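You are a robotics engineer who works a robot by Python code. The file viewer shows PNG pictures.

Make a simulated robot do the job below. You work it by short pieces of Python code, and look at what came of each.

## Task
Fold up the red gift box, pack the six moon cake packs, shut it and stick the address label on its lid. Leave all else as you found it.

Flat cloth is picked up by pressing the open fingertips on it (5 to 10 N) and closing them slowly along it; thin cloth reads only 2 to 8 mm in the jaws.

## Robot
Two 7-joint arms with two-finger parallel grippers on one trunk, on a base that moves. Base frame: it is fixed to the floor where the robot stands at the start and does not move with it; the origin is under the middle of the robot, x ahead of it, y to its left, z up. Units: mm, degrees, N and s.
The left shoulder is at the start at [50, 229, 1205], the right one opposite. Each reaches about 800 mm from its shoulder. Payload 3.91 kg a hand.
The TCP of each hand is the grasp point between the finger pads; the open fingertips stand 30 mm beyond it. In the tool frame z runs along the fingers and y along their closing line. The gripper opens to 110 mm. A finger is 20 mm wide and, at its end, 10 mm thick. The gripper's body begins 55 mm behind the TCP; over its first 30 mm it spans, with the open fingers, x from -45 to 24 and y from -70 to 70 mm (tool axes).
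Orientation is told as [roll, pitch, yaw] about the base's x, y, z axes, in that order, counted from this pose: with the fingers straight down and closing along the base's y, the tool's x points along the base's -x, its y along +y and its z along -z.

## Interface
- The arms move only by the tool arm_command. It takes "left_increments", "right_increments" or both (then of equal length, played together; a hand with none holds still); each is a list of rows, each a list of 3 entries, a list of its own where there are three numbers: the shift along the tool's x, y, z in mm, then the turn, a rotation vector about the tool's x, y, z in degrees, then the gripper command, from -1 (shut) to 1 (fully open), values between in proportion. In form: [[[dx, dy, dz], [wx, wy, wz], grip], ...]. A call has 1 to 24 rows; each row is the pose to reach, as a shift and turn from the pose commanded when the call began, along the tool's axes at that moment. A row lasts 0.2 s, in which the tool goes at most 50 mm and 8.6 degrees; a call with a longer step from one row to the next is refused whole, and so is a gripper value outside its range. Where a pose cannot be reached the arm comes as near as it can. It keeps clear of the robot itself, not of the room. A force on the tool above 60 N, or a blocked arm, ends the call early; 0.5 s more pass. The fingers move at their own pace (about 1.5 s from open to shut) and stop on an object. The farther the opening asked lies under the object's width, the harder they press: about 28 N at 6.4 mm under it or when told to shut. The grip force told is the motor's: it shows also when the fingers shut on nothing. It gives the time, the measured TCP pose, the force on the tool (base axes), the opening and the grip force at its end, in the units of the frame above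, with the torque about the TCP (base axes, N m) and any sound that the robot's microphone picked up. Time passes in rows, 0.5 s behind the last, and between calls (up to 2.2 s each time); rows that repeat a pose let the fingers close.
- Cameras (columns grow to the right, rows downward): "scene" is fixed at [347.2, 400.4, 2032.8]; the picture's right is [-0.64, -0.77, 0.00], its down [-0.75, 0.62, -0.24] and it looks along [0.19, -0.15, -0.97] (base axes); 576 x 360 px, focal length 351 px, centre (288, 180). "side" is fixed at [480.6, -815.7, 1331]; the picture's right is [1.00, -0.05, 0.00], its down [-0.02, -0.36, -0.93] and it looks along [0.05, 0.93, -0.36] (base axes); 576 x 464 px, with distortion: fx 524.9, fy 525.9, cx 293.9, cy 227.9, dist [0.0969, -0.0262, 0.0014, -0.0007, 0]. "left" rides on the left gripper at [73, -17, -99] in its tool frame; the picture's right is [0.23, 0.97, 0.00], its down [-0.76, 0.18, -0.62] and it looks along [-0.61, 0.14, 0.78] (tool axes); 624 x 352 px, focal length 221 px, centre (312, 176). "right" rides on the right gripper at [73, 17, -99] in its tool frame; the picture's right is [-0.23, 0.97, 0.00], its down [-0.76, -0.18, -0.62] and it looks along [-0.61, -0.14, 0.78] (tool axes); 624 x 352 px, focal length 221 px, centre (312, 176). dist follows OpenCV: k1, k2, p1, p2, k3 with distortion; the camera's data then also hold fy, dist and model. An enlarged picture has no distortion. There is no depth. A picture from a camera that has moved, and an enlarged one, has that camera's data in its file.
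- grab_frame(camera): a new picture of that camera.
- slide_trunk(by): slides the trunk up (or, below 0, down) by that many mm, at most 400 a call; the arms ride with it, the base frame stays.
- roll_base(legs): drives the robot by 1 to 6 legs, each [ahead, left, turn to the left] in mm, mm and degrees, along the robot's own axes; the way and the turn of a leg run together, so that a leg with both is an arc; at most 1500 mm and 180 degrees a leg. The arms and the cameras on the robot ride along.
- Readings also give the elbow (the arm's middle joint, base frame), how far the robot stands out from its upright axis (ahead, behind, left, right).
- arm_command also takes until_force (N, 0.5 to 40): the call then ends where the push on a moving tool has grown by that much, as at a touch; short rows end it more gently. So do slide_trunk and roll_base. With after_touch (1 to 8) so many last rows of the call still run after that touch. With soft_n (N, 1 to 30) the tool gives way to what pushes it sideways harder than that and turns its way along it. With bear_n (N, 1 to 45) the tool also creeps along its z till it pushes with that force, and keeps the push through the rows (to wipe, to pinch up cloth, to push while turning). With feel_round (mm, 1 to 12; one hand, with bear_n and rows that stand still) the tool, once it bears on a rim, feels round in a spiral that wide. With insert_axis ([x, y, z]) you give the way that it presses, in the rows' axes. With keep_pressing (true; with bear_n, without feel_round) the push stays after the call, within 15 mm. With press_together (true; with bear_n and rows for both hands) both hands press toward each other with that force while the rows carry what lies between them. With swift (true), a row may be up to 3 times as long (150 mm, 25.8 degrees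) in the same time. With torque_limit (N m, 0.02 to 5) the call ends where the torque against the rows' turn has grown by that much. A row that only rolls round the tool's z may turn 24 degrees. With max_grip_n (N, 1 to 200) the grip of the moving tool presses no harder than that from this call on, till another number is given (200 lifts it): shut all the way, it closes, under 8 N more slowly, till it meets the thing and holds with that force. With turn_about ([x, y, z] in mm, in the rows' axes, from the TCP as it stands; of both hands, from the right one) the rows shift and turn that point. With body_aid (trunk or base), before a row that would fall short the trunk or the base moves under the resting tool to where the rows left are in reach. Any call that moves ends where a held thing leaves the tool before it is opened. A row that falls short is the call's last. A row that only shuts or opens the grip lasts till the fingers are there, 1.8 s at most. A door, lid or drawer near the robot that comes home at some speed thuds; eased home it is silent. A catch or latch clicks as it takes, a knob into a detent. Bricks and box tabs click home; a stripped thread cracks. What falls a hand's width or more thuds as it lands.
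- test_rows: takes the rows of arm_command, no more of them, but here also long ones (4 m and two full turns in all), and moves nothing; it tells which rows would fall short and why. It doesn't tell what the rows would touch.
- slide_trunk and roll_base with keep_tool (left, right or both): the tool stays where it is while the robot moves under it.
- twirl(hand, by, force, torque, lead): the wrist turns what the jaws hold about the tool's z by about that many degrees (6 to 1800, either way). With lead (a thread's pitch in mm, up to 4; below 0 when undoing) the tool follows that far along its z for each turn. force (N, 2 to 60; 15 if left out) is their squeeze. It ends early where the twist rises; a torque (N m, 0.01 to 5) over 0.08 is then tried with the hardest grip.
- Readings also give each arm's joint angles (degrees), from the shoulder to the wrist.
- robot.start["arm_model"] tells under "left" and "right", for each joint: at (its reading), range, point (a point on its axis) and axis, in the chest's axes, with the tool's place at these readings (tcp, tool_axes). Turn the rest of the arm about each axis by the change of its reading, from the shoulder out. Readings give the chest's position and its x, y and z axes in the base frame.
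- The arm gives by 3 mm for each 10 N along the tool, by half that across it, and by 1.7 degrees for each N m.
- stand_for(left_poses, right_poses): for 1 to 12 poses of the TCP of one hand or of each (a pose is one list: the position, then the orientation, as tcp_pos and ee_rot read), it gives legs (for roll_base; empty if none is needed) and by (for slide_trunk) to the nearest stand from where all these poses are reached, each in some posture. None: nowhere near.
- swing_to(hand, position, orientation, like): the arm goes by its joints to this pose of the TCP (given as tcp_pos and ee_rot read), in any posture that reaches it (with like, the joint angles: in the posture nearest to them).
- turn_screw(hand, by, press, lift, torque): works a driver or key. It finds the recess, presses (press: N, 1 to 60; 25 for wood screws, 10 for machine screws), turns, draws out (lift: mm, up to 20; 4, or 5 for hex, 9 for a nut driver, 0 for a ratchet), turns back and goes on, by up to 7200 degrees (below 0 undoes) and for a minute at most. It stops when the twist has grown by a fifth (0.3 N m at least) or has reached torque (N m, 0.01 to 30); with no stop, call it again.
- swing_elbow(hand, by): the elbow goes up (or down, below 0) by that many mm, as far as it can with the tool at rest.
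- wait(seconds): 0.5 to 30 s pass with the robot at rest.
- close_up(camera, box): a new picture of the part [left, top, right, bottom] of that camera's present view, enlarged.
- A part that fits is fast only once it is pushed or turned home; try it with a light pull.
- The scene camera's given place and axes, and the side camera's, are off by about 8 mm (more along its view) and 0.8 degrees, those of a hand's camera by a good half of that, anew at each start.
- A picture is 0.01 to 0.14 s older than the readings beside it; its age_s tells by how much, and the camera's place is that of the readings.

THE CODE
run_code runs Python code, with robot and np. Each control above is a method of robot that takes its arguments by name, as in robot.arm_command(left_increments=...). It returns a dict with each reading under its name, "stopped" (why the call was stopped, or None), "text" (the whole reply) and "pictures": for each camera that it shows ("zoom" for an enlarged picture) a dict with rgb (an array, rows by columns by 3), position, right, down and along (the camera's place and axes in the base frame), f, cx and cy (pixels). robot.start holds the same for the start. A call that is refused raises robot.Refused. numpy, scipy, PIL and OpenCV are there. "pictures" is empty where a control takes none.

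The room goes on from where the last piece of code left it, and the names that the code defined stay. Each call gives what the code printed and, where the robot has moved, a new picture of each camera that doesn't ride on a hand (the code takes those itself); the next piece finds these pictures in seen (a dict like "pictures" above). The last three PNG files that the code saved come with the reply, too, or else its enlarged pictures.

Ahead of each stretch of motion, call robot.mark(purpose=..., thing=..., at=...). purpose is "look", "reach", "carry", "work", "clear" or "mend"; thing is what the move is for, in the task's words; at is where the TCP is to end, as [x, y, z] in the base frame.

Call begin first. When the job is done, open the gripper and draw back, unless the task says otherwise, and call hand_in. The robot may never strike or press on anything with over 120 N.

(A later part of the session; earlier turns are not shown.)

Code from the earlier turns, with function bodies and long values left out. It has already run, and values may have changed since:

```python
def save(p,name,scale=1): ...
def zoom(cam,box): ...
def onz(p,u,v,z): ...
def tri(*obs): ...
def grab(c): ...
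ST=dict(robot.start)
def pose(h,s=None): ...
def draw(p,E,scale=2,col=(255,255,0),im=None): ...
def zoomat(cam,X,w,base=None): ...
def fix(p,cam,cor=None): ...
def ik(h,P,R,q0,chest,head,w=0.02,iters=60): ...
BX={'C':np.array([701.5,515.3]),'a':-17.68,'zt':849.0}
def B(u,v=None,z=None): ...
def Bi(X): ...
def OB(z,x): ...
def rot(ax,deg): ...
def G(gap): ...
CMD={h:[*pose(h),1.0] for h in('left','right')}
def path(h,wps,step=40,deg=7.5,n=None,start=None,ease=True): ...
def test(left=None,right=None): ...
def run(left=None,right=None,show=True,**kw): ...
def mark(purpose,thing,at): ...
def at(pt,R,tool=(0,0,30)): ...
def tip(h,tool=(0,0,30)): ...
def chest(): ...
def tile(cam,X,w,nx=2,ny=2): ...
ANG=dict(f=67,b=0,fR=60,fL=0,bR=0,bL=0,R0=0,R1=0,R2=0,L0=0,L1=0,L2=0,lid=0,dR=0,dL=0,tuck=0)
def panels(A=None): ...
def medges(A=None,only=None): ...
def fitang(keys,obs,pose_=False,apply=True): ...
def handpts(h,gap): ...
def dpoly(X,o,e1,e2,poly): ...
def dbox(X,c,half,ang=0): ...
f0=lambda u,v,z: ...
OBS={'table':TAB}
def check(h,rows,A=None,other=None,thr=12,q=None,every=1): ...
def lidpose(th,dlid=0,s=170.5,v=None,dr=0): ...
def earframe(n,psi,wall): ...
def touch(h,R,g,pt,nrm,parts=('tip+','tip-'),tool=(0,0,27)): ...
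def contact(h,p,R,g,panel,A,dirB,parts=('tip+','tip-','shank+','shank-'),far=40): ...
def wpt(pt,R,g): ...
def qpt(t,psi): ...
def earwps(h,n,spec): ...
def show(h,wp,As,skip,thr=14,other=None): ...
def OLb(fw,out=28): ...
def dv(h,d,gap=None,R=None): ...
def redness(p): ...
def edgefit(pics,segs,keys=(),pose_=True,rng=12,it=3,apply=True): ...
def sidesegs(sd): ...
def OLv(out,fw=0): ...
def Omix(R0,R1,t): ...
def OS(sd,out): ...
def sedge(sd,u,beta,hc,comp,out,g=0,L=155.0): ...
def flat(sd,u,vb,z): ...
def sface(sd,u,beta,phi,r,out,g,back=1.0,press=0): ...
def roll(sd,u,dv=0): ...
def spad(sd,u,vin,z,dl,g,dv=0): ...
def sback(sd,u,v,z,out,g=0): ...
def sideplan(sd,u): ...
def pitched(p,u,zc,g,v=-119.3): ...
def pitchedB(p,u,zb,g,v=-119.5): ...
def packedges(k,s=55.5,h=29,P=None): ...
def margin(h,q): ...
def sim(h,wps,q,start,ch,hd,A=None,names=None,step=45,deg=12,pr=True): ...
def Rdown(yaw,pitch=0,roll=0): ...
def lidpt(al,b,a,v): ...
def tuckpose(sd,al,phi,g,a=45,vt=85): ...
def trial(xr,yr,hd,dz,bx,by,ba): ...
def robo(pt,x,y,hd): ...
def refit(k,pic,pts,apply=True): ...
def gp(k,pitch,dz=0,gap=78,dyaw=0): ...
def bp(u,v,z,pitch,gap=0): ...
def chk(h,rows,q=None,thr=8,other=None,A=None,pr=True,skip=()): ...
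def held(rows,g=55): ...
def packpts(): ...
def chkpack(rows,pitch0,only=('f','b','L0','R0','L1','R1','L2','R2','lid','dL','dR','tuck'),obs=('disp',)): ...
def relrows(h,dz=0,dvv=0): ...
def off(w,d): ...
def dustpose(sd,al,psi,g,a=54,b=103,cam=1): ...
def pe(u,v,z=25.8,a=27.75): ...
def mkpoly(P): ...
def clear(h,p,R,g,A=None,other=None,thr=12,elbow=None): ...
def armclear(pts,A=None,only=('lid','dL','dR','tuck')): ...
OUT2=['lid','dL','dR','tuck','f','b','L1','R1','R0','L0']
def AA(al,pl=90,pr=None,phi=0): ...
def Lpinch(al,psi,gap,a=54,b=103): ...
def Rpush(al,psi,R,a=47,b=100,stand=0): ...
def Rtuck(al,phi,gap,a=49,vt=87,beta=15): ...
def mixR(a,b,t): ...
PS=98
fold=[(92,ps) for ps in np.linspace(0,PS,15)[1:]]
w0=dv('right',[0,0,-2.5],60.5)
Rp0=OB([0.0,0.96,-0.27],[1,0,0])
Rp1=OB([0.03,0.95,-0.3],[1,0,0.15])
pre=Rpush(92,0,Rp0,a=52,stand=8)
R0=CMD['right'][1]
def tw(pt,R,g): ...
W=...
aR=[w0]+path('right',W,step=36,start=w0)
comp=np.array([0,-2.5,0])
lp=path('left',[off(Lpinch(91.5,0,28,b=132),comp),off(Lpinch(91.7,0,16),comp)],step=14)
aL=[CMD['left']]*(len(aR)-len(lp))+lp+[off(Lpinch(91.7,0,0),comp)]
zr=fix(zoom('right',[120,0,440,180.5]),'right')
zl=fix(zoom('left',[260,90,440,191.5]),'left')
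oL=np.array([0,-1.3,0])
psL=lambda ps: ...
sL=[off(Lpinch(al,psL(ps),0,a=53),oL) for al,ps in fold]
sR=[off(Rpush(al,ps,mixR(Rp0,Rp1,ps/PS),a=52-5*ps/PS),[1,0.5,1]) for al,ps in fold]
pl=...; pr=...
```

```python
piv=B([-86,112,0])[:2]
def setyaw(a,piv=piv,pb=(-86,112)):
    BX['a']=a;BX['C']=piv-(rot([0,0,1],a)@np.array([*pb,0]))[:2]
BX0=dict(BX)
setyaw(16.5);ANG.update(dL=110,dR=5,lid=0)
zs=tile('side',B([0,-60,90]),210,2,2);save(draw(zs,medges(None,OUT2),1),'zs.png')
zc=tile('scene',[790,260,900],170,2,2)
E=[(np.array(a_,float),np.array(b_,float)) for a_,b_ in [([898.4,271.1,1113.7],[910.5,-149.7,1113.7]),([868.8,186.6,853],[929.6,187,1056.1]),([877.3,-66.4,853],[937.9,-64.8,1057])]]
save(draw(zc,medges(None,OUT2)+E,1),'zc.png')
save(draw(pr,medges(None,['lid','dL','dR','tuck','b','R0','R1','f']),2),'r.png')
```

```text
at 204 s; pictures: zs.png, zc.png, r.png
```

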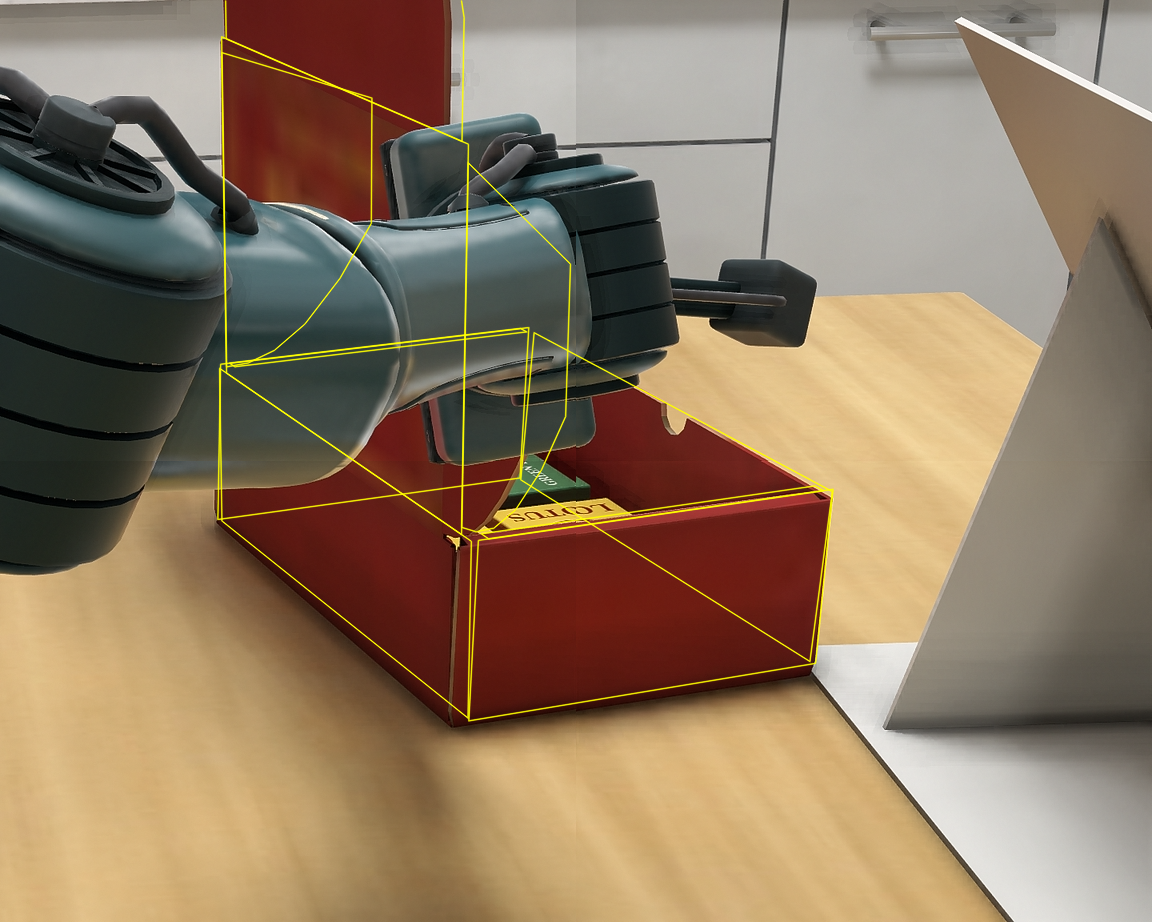

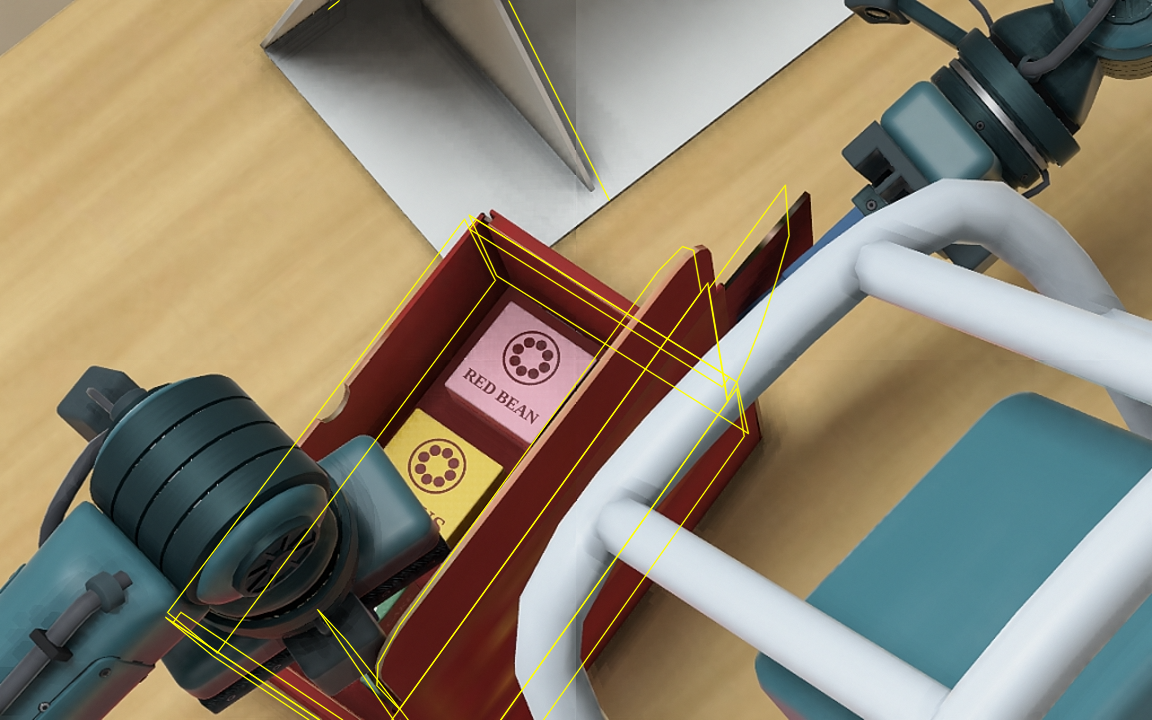

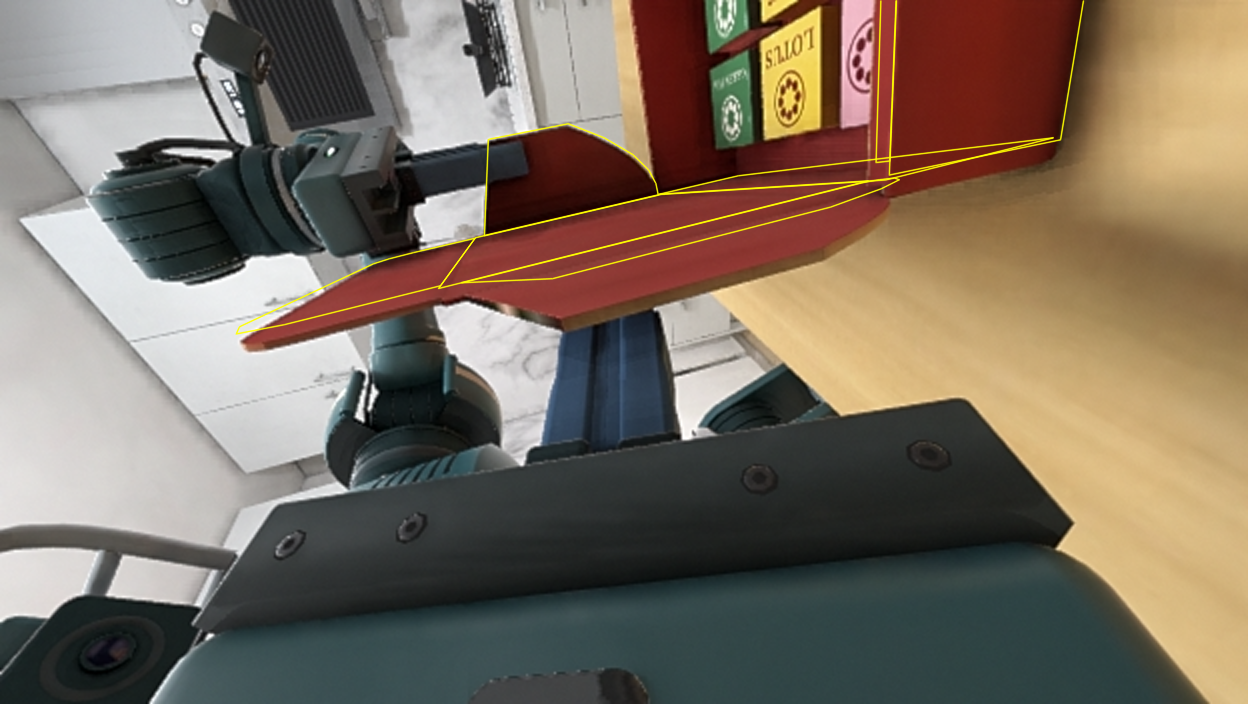

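```python
obs=[(zs,456,724,'base',-79.5,-123.5),(zs,812,670,'base',79.5,-123.5),(zs,218,520,'base',-79.5,123.5),
(zc,807,194,'dR',66,125),(pr,565/2,324/2,'dR',66,125),(pr,827/2,254/2,'dR',66,68),(pr,488/2,139/2,'dL',66,125),(pr,569/2,124/2,'dL',66,68),(pl,631/2,205/2,'dL',66,68),(pr,466/2,299/2,'dR',0,148)]
fitang(['lid','dL','dR'],obs,True);print(BX)
zs2_=tile('side',[930,120,1000],240,2,2);zc2_=tile('scene',[950,60,1000],190,2,2)
save(zs2_,'zs2.png');save(zc2_,'zc2.png')
save(draw(pr,medges(None,['lid','dL','dR','tuck','b','R0','R1','f']),2),'r.png')
```

```text
{'lid': 0.3, 'dL': 108.9, 'dR': 2.9} pose [-2.3 -3.6 -1.3] res [1.  1.8 0.9 1.4 0.8 1.4 0.5 0.1 0.1 0.1]
{'C': array([759.9, 350.5]), 'a': np.float64(15.193908944416032), 'zt': 850.0}
at 204 s; pictures: zs2.png, zc2.png, r.png
```

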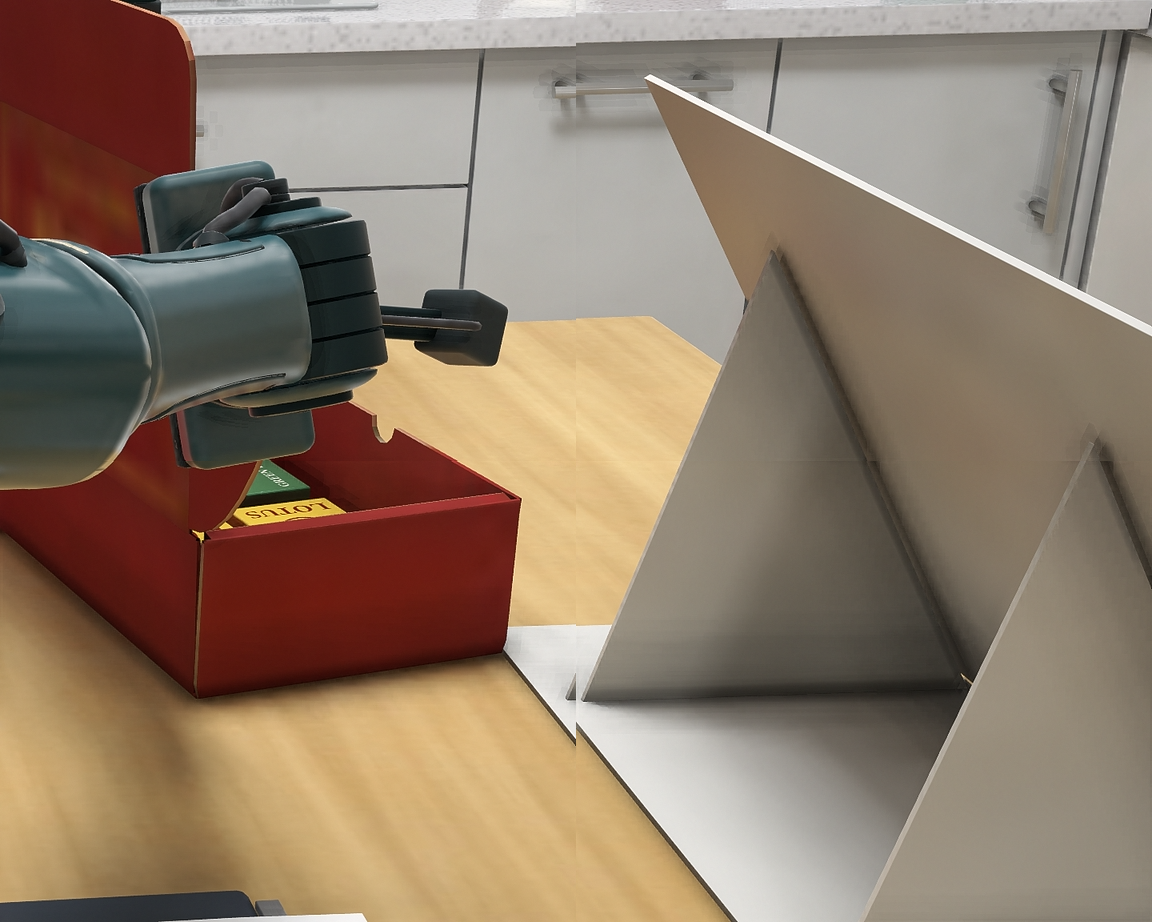

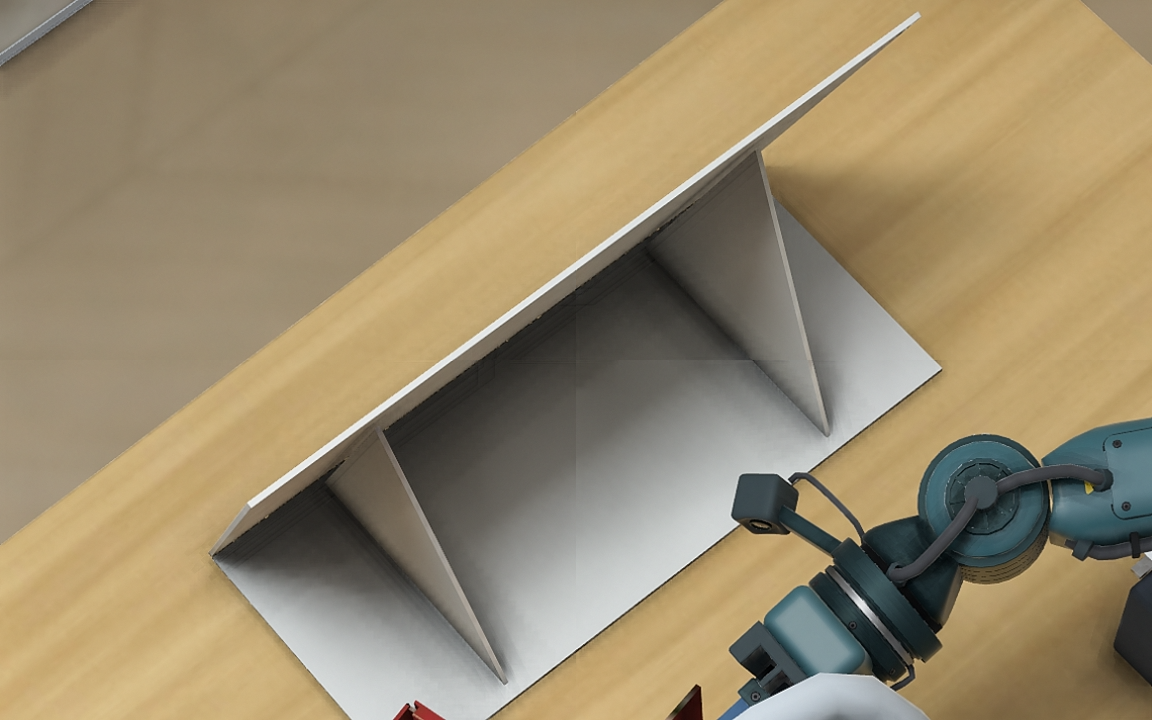

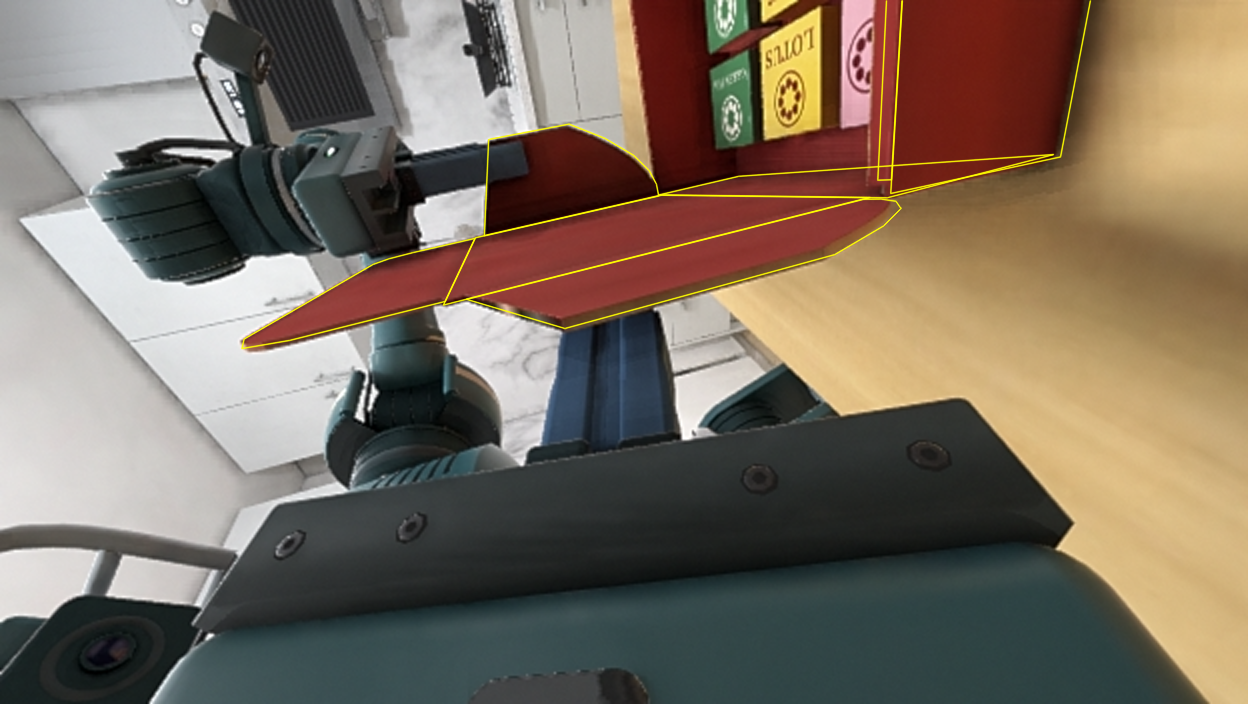

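```python
S2=dict(tl=tri((zs2_,646,77),(zc2_,250,505))[0],f1=tri((zs2_,774,251),(zc2_,380,431))[0],f2=tri((zs2_,1095,443),(zc2_,759,151))[0]);print(S2,onz(zc2_,920,16,1114),onz(zc2_,504,684,853),onz(zc2_,828,436,853))
STP={'stand':mkpoly([[909,277,1115],[908,-148,1115],[1053,-146,853],[1054,280,853]]),
     'fin1':mkpoly([[876,190,853],[1052,190,853],[937,190,1057]]),'fin2':mkpoly([[877,-63,853],[1052,-63,853],[938,-63,1057]])}
for k in('g1','g2','p1','p2','y1','y2'): OBS.pop(k,None)
BX1=dict(BX);ANG1=dict(ANG)
def Rpinch(al,psi,gap,a=54,b=103):
    o,d,e,_=panels(AA(al,90,psi))['dR'];R=OB(-e,d);return [at(o+a*d+b*e,R),R,G(gap)]
al0=92-ANG['lid']
print('tip now',Bi(tip('right')) if False else Bi(CMD['right'][0]+CMD['right'][1]@[0,0,30]))
Wp=Rpinch(al0,1,18);R0=CMD['right'][1]
W=[tw([-103,-172,184],mixR(R0,Wp[1],.08),0),tw([-108,-190,205],mixR(R0,Wp[1],.45),8),tw([-97,-186,222],mixR(R0,Wp[1],.8),28),Rpinch(al0,1,34,a=59,b=140),Rpinch(al0,1,30,b=120),Wp]
aR=path('right',W,step=30)
A0=AA(al0,109,1)
q=chk('right',aR,other=CMD['left'],A=A0,thr=15);test(right=aR)
for r_ in aR: print(np.round(Bi(r_[0]+r_[1]@[0,0,30])),np.round(r_[1][:,2],2),round(r_[2],2),clear('right',*r_,A0,None,12)[:1])
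# fold + lower, with the box turned square again and drawn toward the robot
Pl,Rl=pose('left');tl=Bi(Pl+Rl@[0,0,30]);o,d,e,_=panels(None)['dL'];print('left grip a,b,off',(tl-o)@d,(tl-o)@e,(tl-o)@np.cross(d,e))
```

```text
{'tl': array([ 911.9,  272.9, 1114.1]), 'f1': array([ 940.2,  188.7, 1055.7]), 'f2': array([ 940.4,  -63.8, 1056.1])} [ 910.7 -147.2 1114. ] [879.4 191.1 853. ] [879.6 -62.7 853. ]
tip now [ -95.3 -116.   176.1]
r 17 rows e0 arm (81, 'fore', 'tuck', 16) lim (1, 4, 7) q [89, 41, -80, 125, -87, 97, 158] elb [-215, -437, 357] [((3.0, 0), ('tip-', 'dR')), ((3.3, 0), ('tip+', 'dR')), ((7.6, 16), ('shank+', 'dR')), ((7.6, 16), ('shank-', 'dR')), ((13.0, 16), ('body', 'tuck'))]
test(17): every row is in reach
[ -99. -145.  177.] [ 0.1  0.9 -0.3] -1.0 [(3.0, 'tip-', 'dR')]
[-103. -172.  184.] [ 0.1  0.9 -0.4] -1.0 [(6.9, 'tip-', 'dR')]
[-103. -176.  186.] [ 0.1  0.9 -0.5] -0.97 [(6.1, 'tip-', 'dR')]
[-104. -180.  190.] [ 0.2  0.8 -0.5] -0.94 [(6.1, 'tip-', 'dR')]
[-105. -184.  195.] [ 0.2  0.8 -0.6] -0.92 [(7.9, 'tip-', 'dR')]
[-107. -187.  200.] [ 0.2  0.7 -0.7] -0.89 [(11.9, 'tip-', 'dR')]
[-108. -189.  204.] [ 0.3  0.7 -0.7] -0.86 []
[-108. -191.  208.] [ 0.3  0.6 -0.8] -0.8 []
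[-106. -191.  213.] [ 0.3  0.5 -0.8] -0.73 []
[-103. -190.  217.] [ 0.2  0.4 -0.9] -0.66 []
[-100. -188.  221.] [ 0.2  0.3 -0.9] -0.58 []
[ -98. -186.  222.] [ 0.2  0.2 -0.9] -0.51 []
[ -93. -183.  221.] [ 0.1  0.2 -1. ] -0.46 []
[ -88. -177.  219.] [ 0.1  0.1 -1. ] -0.43 []
[ -85. -172.  217.] [ 0.  0. -1.] -0.39 []
[ -85. -167.  193.] [ 0.  0. -1.] -0.51 []
[ -84. -167.  180.] [ 0.  0. -1.] -0.67 [(7.6, 'shank+', 'dR')]
left grip a,b,off 52.50271364316111 101.90417869712363 0.566026037087576
at 204 s; pictures: scene, side
```

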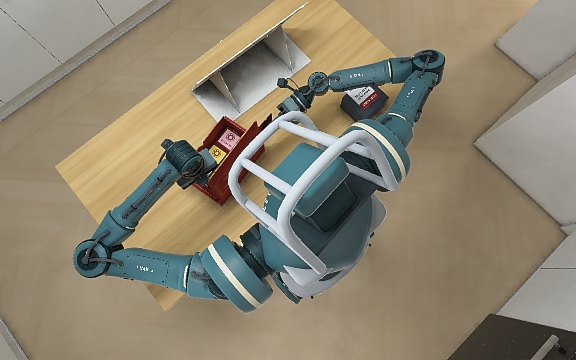

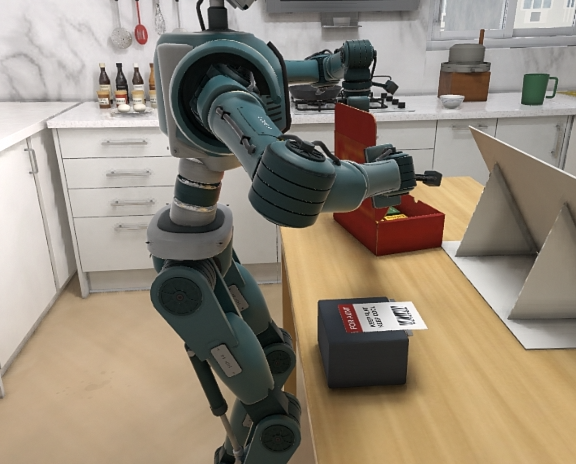

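```python
piv=B([-84,113,0])[:2]
def boxat(a,dx=0,dy=0): setyaw(a,piv+[dx,dy],(-84,113))
q0R=q.copy();q0L=np.array(ST['left_joint angles'])
def plan(dx,dy,ale,yawe=0,pr=True):
    sL=[];sR=[];qR=q0R.copy();qL=q0L.copy();ch,hd=chest();res=[]
    seq=[(al0,1+93*t,109-15*t,15.2+(yawe-15.2)*t,0,0) for t in np.linspace(0,1,12)[1:]]+[(al0+(ale-al0)*t,94,94,yawe,dx*t,dy*t) for t in np.linspace(0,1,8)[1:]]
    for al,pr_,pl_,a,x,y in seq:
        boxat(a,x,y);wl=Lpinch(al,pl_,0,a=52.5,b=102);wr=Rpinch(al,pr_,0);sL.append(wl);sR.append(wr)
        qR,eR,_,pR=ik('right',wr[0],wr[1],qR,ch,hd);qL,eL,_,pL=ik('left',wl[0],wl[1],qL,ch,hd)
        res.append((margin('right',qR),margin('left',qL),armclear(pR,AA(al,pl_,pr_)),min([c for c in clear('right',wr[0],wr[1],G(3),AA(al,pl_,pr_),wl,60) if c[2] in STP or c[2]=='OTHER']+[(99,)])))
    ww=Rpinch(ale,90,10,b=145)
    if pr: print(dx,dy,ale,'R',min(r[0] for r in res),'L',min(r[1] for r in res),min(r[2] for r in res),min(r[3] for r in res),'withdrawn',[c for c in clear('right',*ww,AA(ale),None,60) if c[2] in STP][:1],np.round(qR),np.round(qL))
    return sL,sR
for dx,dy,ale in[(-50,0,50),(-70,0,50),(-90,0,50),(-70,0,53),(-60,30,50),(-80,0,48)]: plan(dx,dy,ale)
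BX.update(BX1)
```

```text
-50 0 50 R (8, 6) L (4, 6) (20, 'fore', 'stand') (18.1, 'wrist', 'stand') withdrawn [(20.9, 'wrist', 'stand')] [ 76.  24. -83.  89. -65. 107.  67.] [  75.   34.  -81.   94.  113. -111. -118.]
-70 0 50 R (10, 6) L (6, 6) (39, 'fore', 'stand') (33.8, 'wrist', 'stand') withdrawn [(35.7, 'wrist', 'stand')] [ 76.  26. -83.  95. -65. 105.  70.] [  74.   36.  -81.  100.  114. -109. -116.]
-90 0 50 R (12, 6) L (8, 6) (59, 'fore', 'stand') (49.0, 'wrist', 'stand') withdrawn [(51.0, 'wrist', 'stand')] [ 75.  27. -83.  99. -64. 103.  73.] [  73.   38.  -81.  104.  114. -107. -113.]
-70 0 53 R (11, 6) L (7, 6) (54, 'fore', 'stand') (51.7, 'wrist', 'stand') withdrawn [(37.8, 'cam', 'stand')] [ 77.  27. -83.  98. -66. 104.  72.] [  75.   38.  -80.  103.  113. -108. -114.]
-60 30 50 R (10, 6) L (4, 6) (30, 'fore', 'stand') (25.9, 'wrist', 'stand') withdrawn [(28.4, 'wrist', 'stand')] [ 76.  20. -83.  89. -65. 105.  70.] [  74.   40.  -81.   98.  113. -111. -120.]
-80 0 48 R (10, 6) L (6, 6) (40, 'fore', 'stand') (28.6, 'wrist', 'stand') withdrawn [(30.9, 'wrist', 'stand')] [ 75.  26. -84.  95. -64. 105.  70.] [  73.   37.  -81.  100.  115. -109. -115.]
at 204 s; pictures: none, as the robot has not moved
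```

```python
wc=Rpinch(al0,1,0)
mark('mend','right dust flap of the gift box',wc[0])
r=run(right=aR+[wc])
pr=fix(grab('right'),'right');pl=fix(grab('left'),'left');A=AA(al0,109,1)
save(draw(pr,medges(A,['lid','dL','dR','tuck','b','R0','R1','f']),2),'r.png');save(draw(pl,medges(A,['lid','dL','dR','b','L0','L1','R1','f']),2),'l.png')
```

```text
t 208.2 stopped: None
  left tcpB [-36.5  95.7 210.4] err [-0.5  0.3 -1.2] dR0.2 F_B [ 0.3 -0.1  0.2] T [0.14, 0.03, 0.07] gap 2.2 27.6 q [85, 44, -75, 130, 92, -101, -99]
  right tcpB [ -87.2 -167.4  207.7] err [-1.8 -0.9 -2.1] dR0.5 F_B [-0.2  0.1 -0.4] T [-0.01, -0.05, -0.09] gap 2.3 28.0 q [88, 41, -80, 125, -87, 98, 158]
  > right joints allow a turn about the tool's z of: [10.0, -330.0]
at 208 s; pictures: scene, side, r.png, l.png
```

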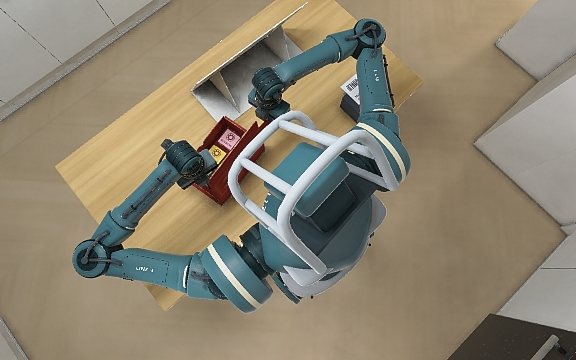

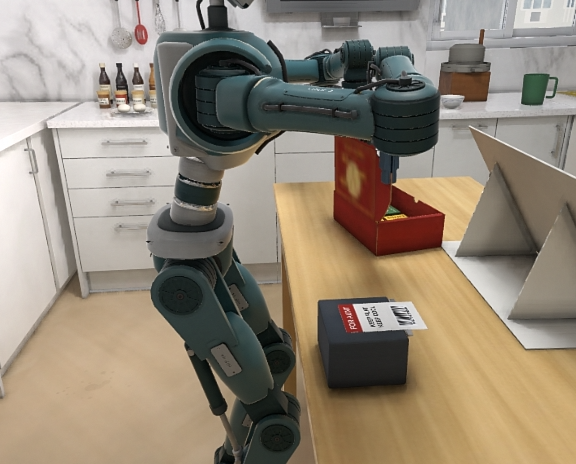

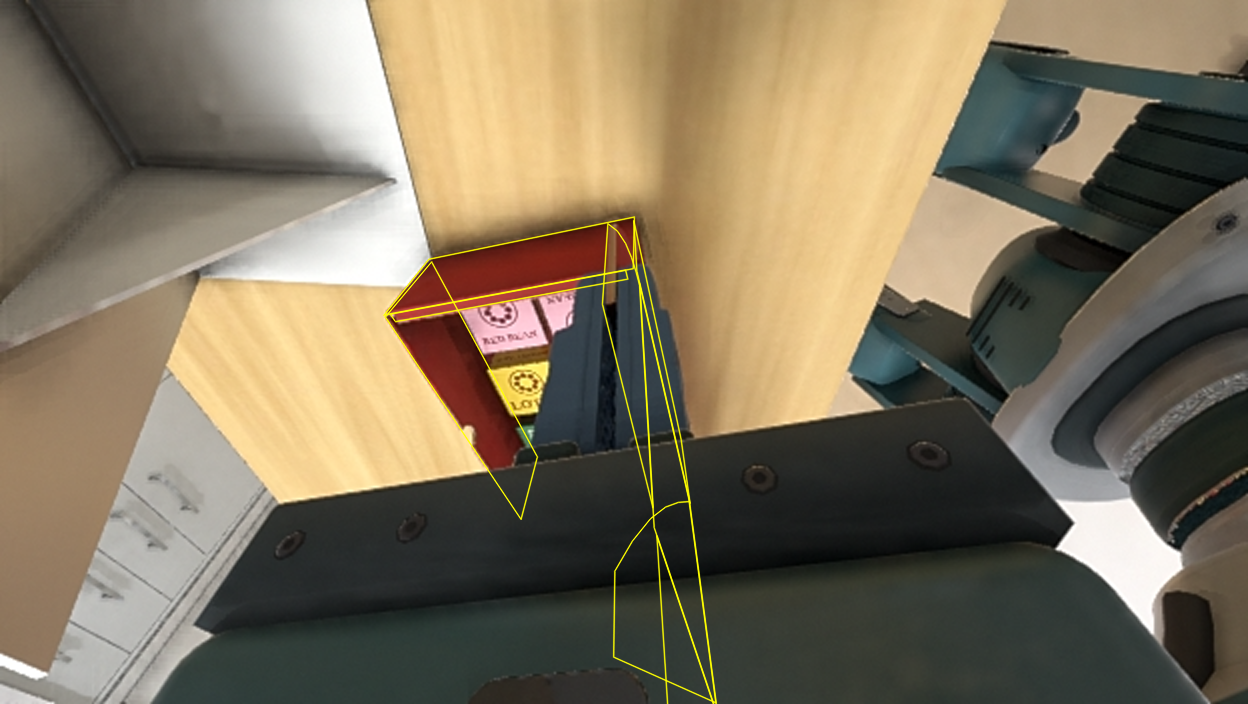

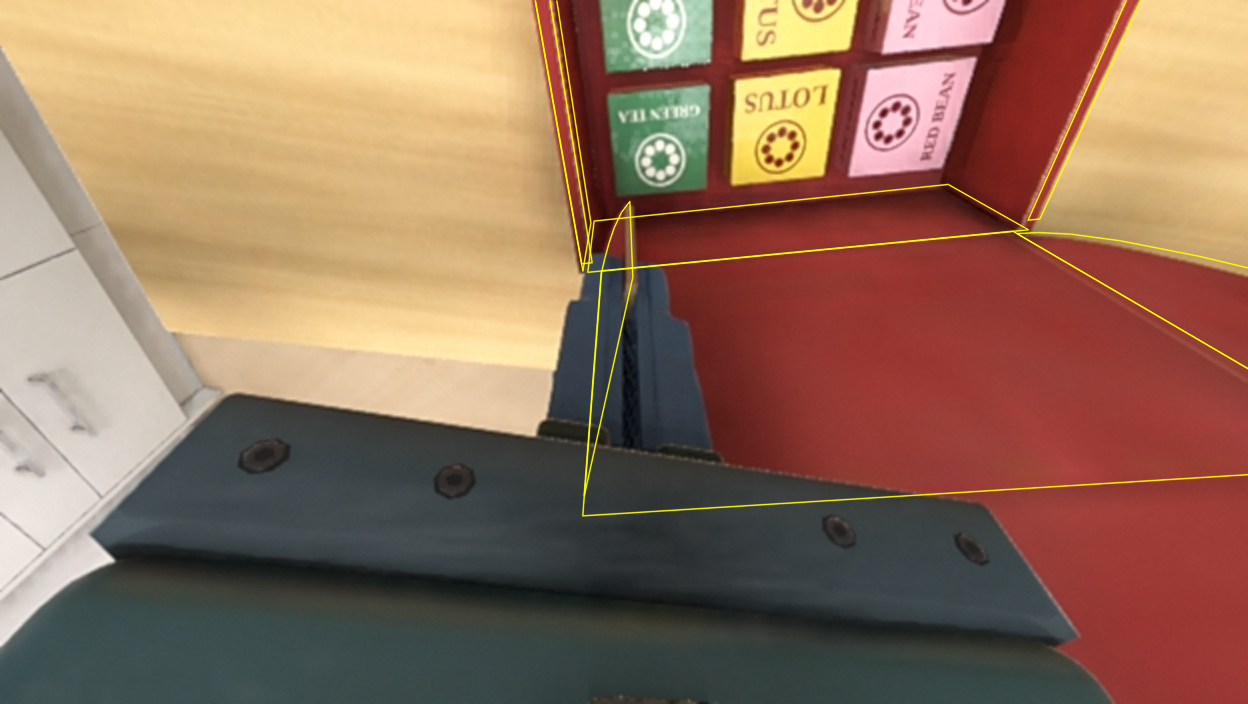

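```python
def both(al,pr_,pl_,a,x,oL=(0.5,-0.3,1.2),oR=(0,0,-0.5)):
    boxat(a,x,0);return off(Lpinch(al,pl_,0,a=52.5,b=102),oL),off(Rpinch(al,pr_,0),oR)
DX=-75
seq=[(al0,1+95*t,109-13*t,15.2*(1-t),0) for t in np.linspace(0,1,12)[1:]]+[(al,96,96,0,DX*(al0-al)/(al0-50)) for al in(85.5,79,73,70)]
sL,sR=map(list,zip(*[both(*s) for s in seq]))
if test(left=sL,right=sR):
    mark('work','dust flaps and lid of the gift box',sR[-1][0])
    r=run(left=sL,right=sR)
    A=AA(70,96,96)
    pr=fix(grab('right'),'right');pl=fix(grab('left'),'left')
    save(draw(pr,medges(A,['lid','dL','dR','tuck','b','R0','R1','L1','f']),2),'r.png');save(draw(pl,medges(A,['lid','dL','dR','b','L0','L1','R1','f']),2),'l.png')
```

```text
test(15): every row is in reach
t 211.7 stopped: None
  left tcpB [ 12.8 106.4 183.7] err [ 0.2 -0.8 -0.5] dR0.5 F_B [-0.4 -2.  -1.7] T [0.05, -0.25, 0.13] gap 2.2 27.9 q [82, 41, -80, 114, 106, -103, -110]
  right tcpB [  12.1 -106.8  182.9] err [-1.7  0.5 -0.1] dR0.5 F_B [1.3 3.4 2.8] T [-0.2, -0.17, -0.18] gap 2.2 28.1 q [82, 29, -80, 110, -75, 101, 77]
  > left joints allow a turn about the tool's z of: [60.0, -290.0]
  > right joints allow a turn about the tool's z of: [100.0, -250.0]
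at 212 s; pictures: scene, side, r.png, l.png
```

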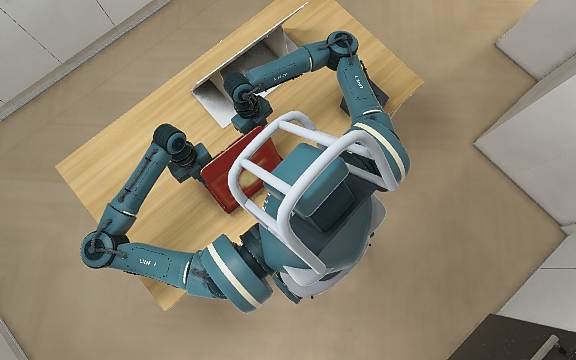

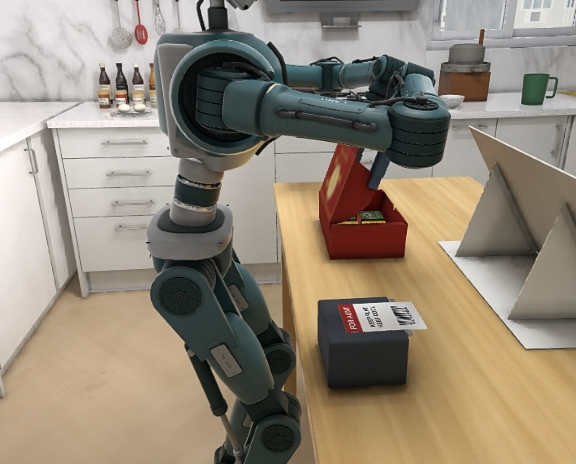

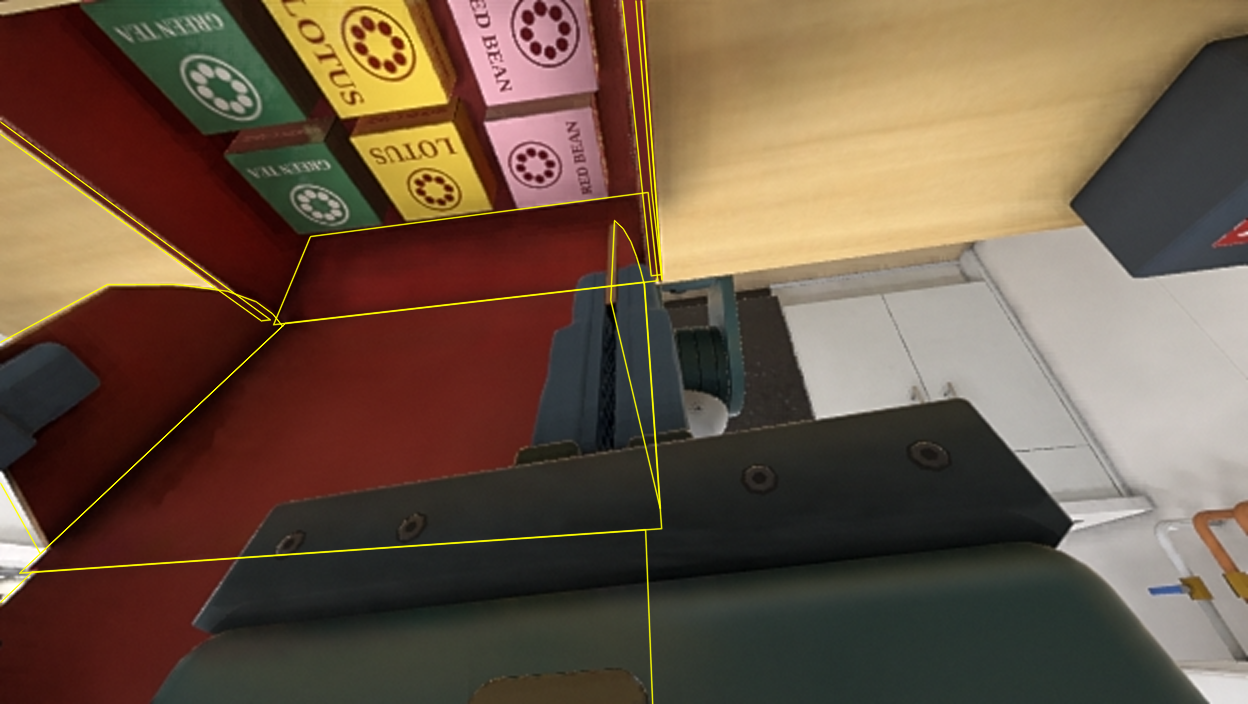

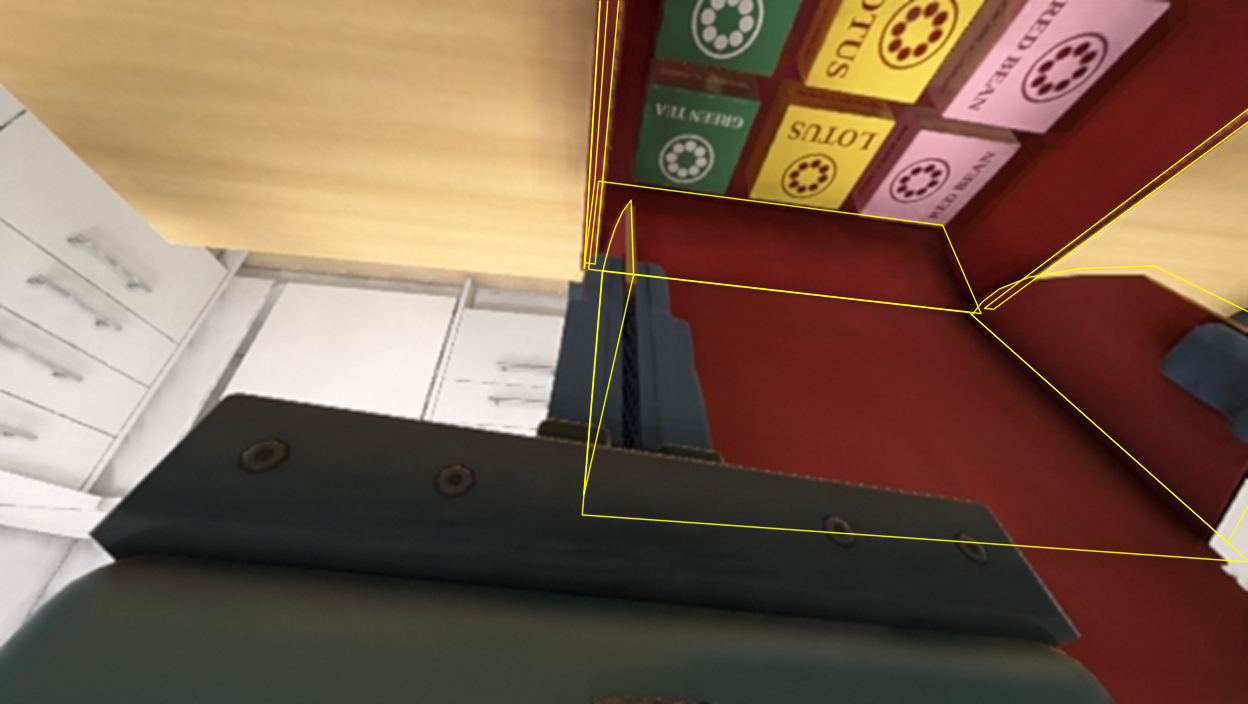

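```python
seq=[(al,ps,ps,0,DX*(al0-al)/(al0-50)) for al,ps in((65,96),(59.5,96),(54.5,95),(51,93),(49.5,92))]
sL,sR=map(list,zip(*[both(*s,oL=(0.3,0,0.8),oR=(0.5,0,0)) for s in seq]))
if test(left=sL,right=sR):
    mark('work','lid of the gift box',sR[-1][0])
    r=run(left=sL,right=sR)
    A=AA(49.5,92,92)
    pr=fix(grab('right'),'right');pl=fix(grab('left'),'left')
    save(draw(pr,medges(A,['lid','dL','dR','tuck','b','R0','R1','L1','f']),2),'r.png');save(draw(pl,medges(A,['lid','dL','dR','b','L0','L1','R1','f']),2),'l.png')
    zs=tile('side',B([0,-100,110]),150,2,2);save(draw(zs,medges(A,OUT2),1),'zs.png')
```

```text
test(5): every row is in reach
t 213.2 stopped: None
  left tcpB [ 45.3 110.5 143.8] err [ 1.6 -0.7 -0.2] dR0.6 F_B [ 1.4 -1.7  1. ] T [0.16, -0.07, 0.05] gap 2.2 27.6 q [79, 37, -87, 100, 117, -105, -115]
  right tcpB [  43.7 -111.9  142.2] err [-2.  -0.8 -0.7] dR0.4 F_B [-0.2  1.   1.2] T [0.0, -0.12, -0.18] gap 2.2 27.5 q [78, 27, -87, 96, -63, 102, 71]
  > left joints allow a turn about the tool's z of: [60.0, -310.0]
  > right joints allow a turn about the tool's z of: [130.0, -240.0]
at 213 s; pictures: scene, side, r.png, l.png, zs.png
```

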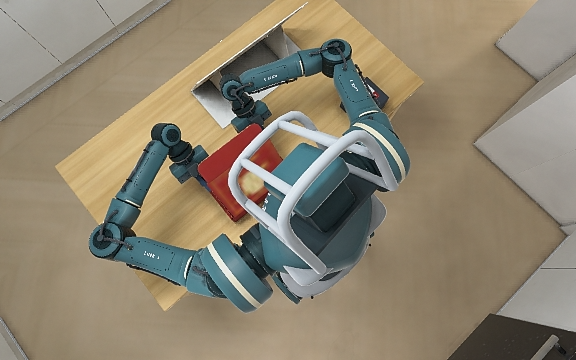

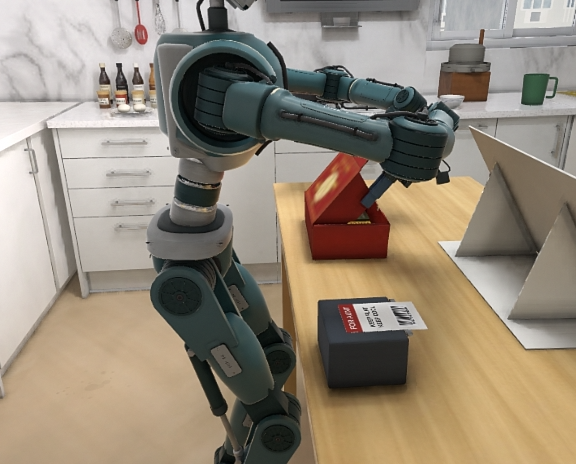

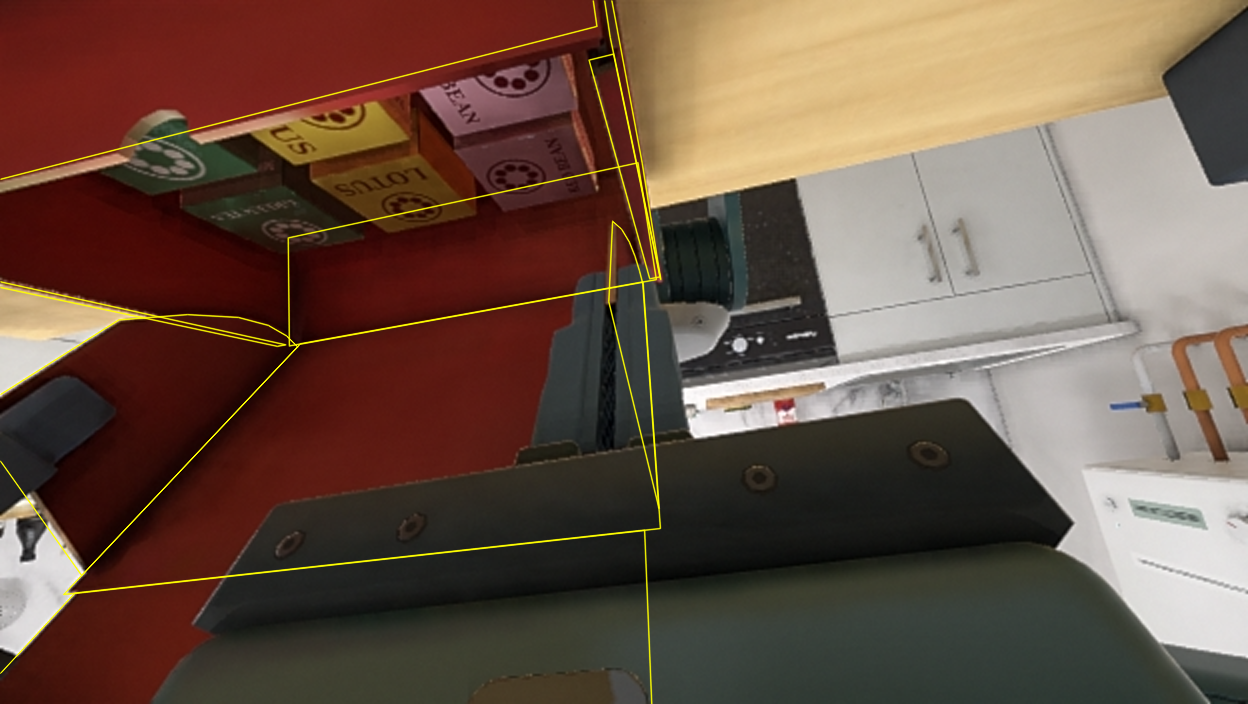

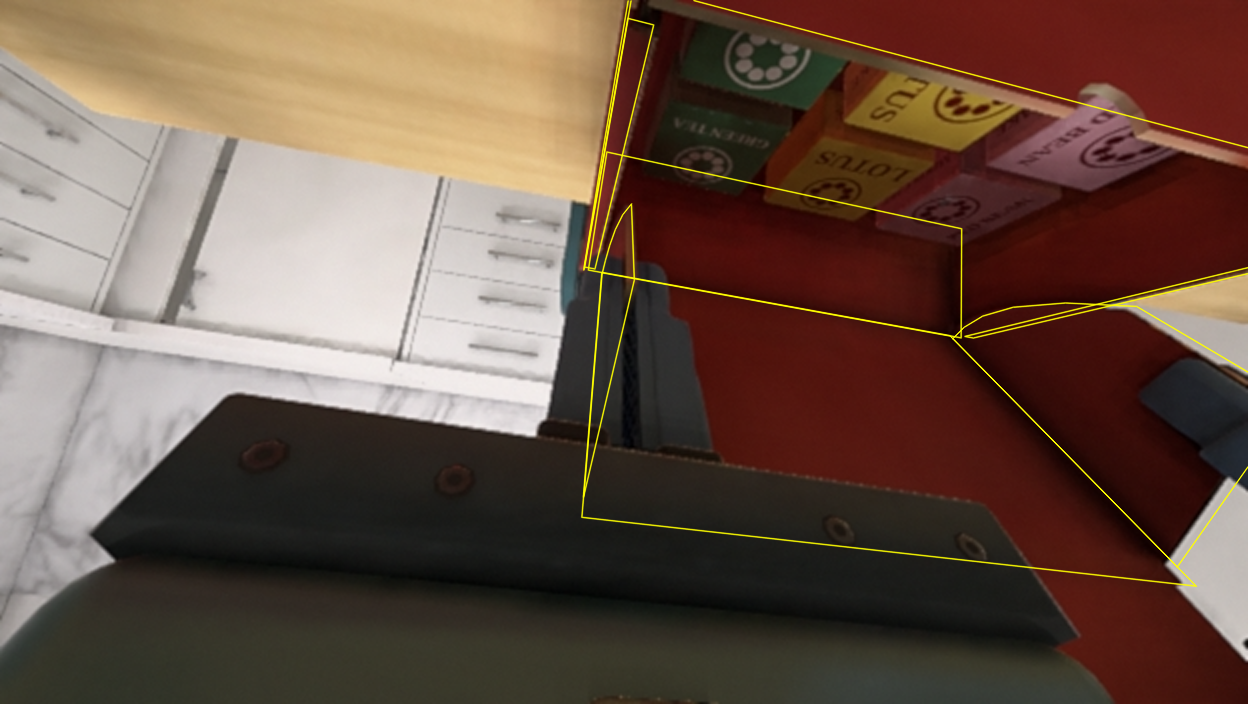

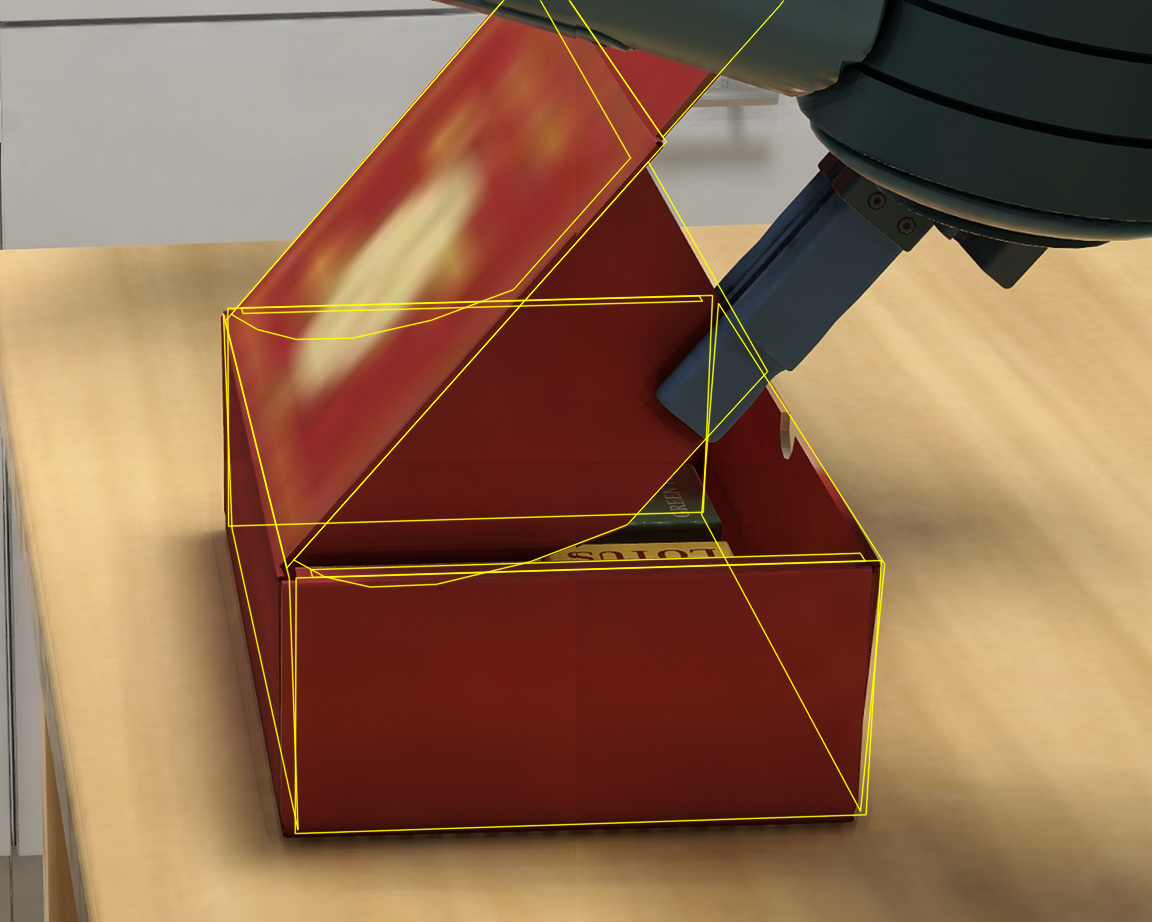

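```python
BX['C']=BX['C']+[-2.5,0];ANG.update(b=89,f=87)
A=AA(49,92,92)
z1=fix(zoomat('side',B([-75,-120,60]),60),'side');z2=fix(zoomat('side',B([75,-120,60]),60),'side')
save(np.hstack([draw(z1,medges(A,['b','lid','R0']),1),draw(z2,medges(A,['f','R0']),1)]),'z1.png')
save(np.hstack([z1['rgb'],z2['rgb']]),'z2.png')
z3=fix(zoom('right',[30,0,330,169]),'right');save(draw(z3,medges(A,['f','R1','b','lid','dL']),2),'z3.png')
```

```text
at 213 s; pictures: z1.png, z2.png, z3.png
```

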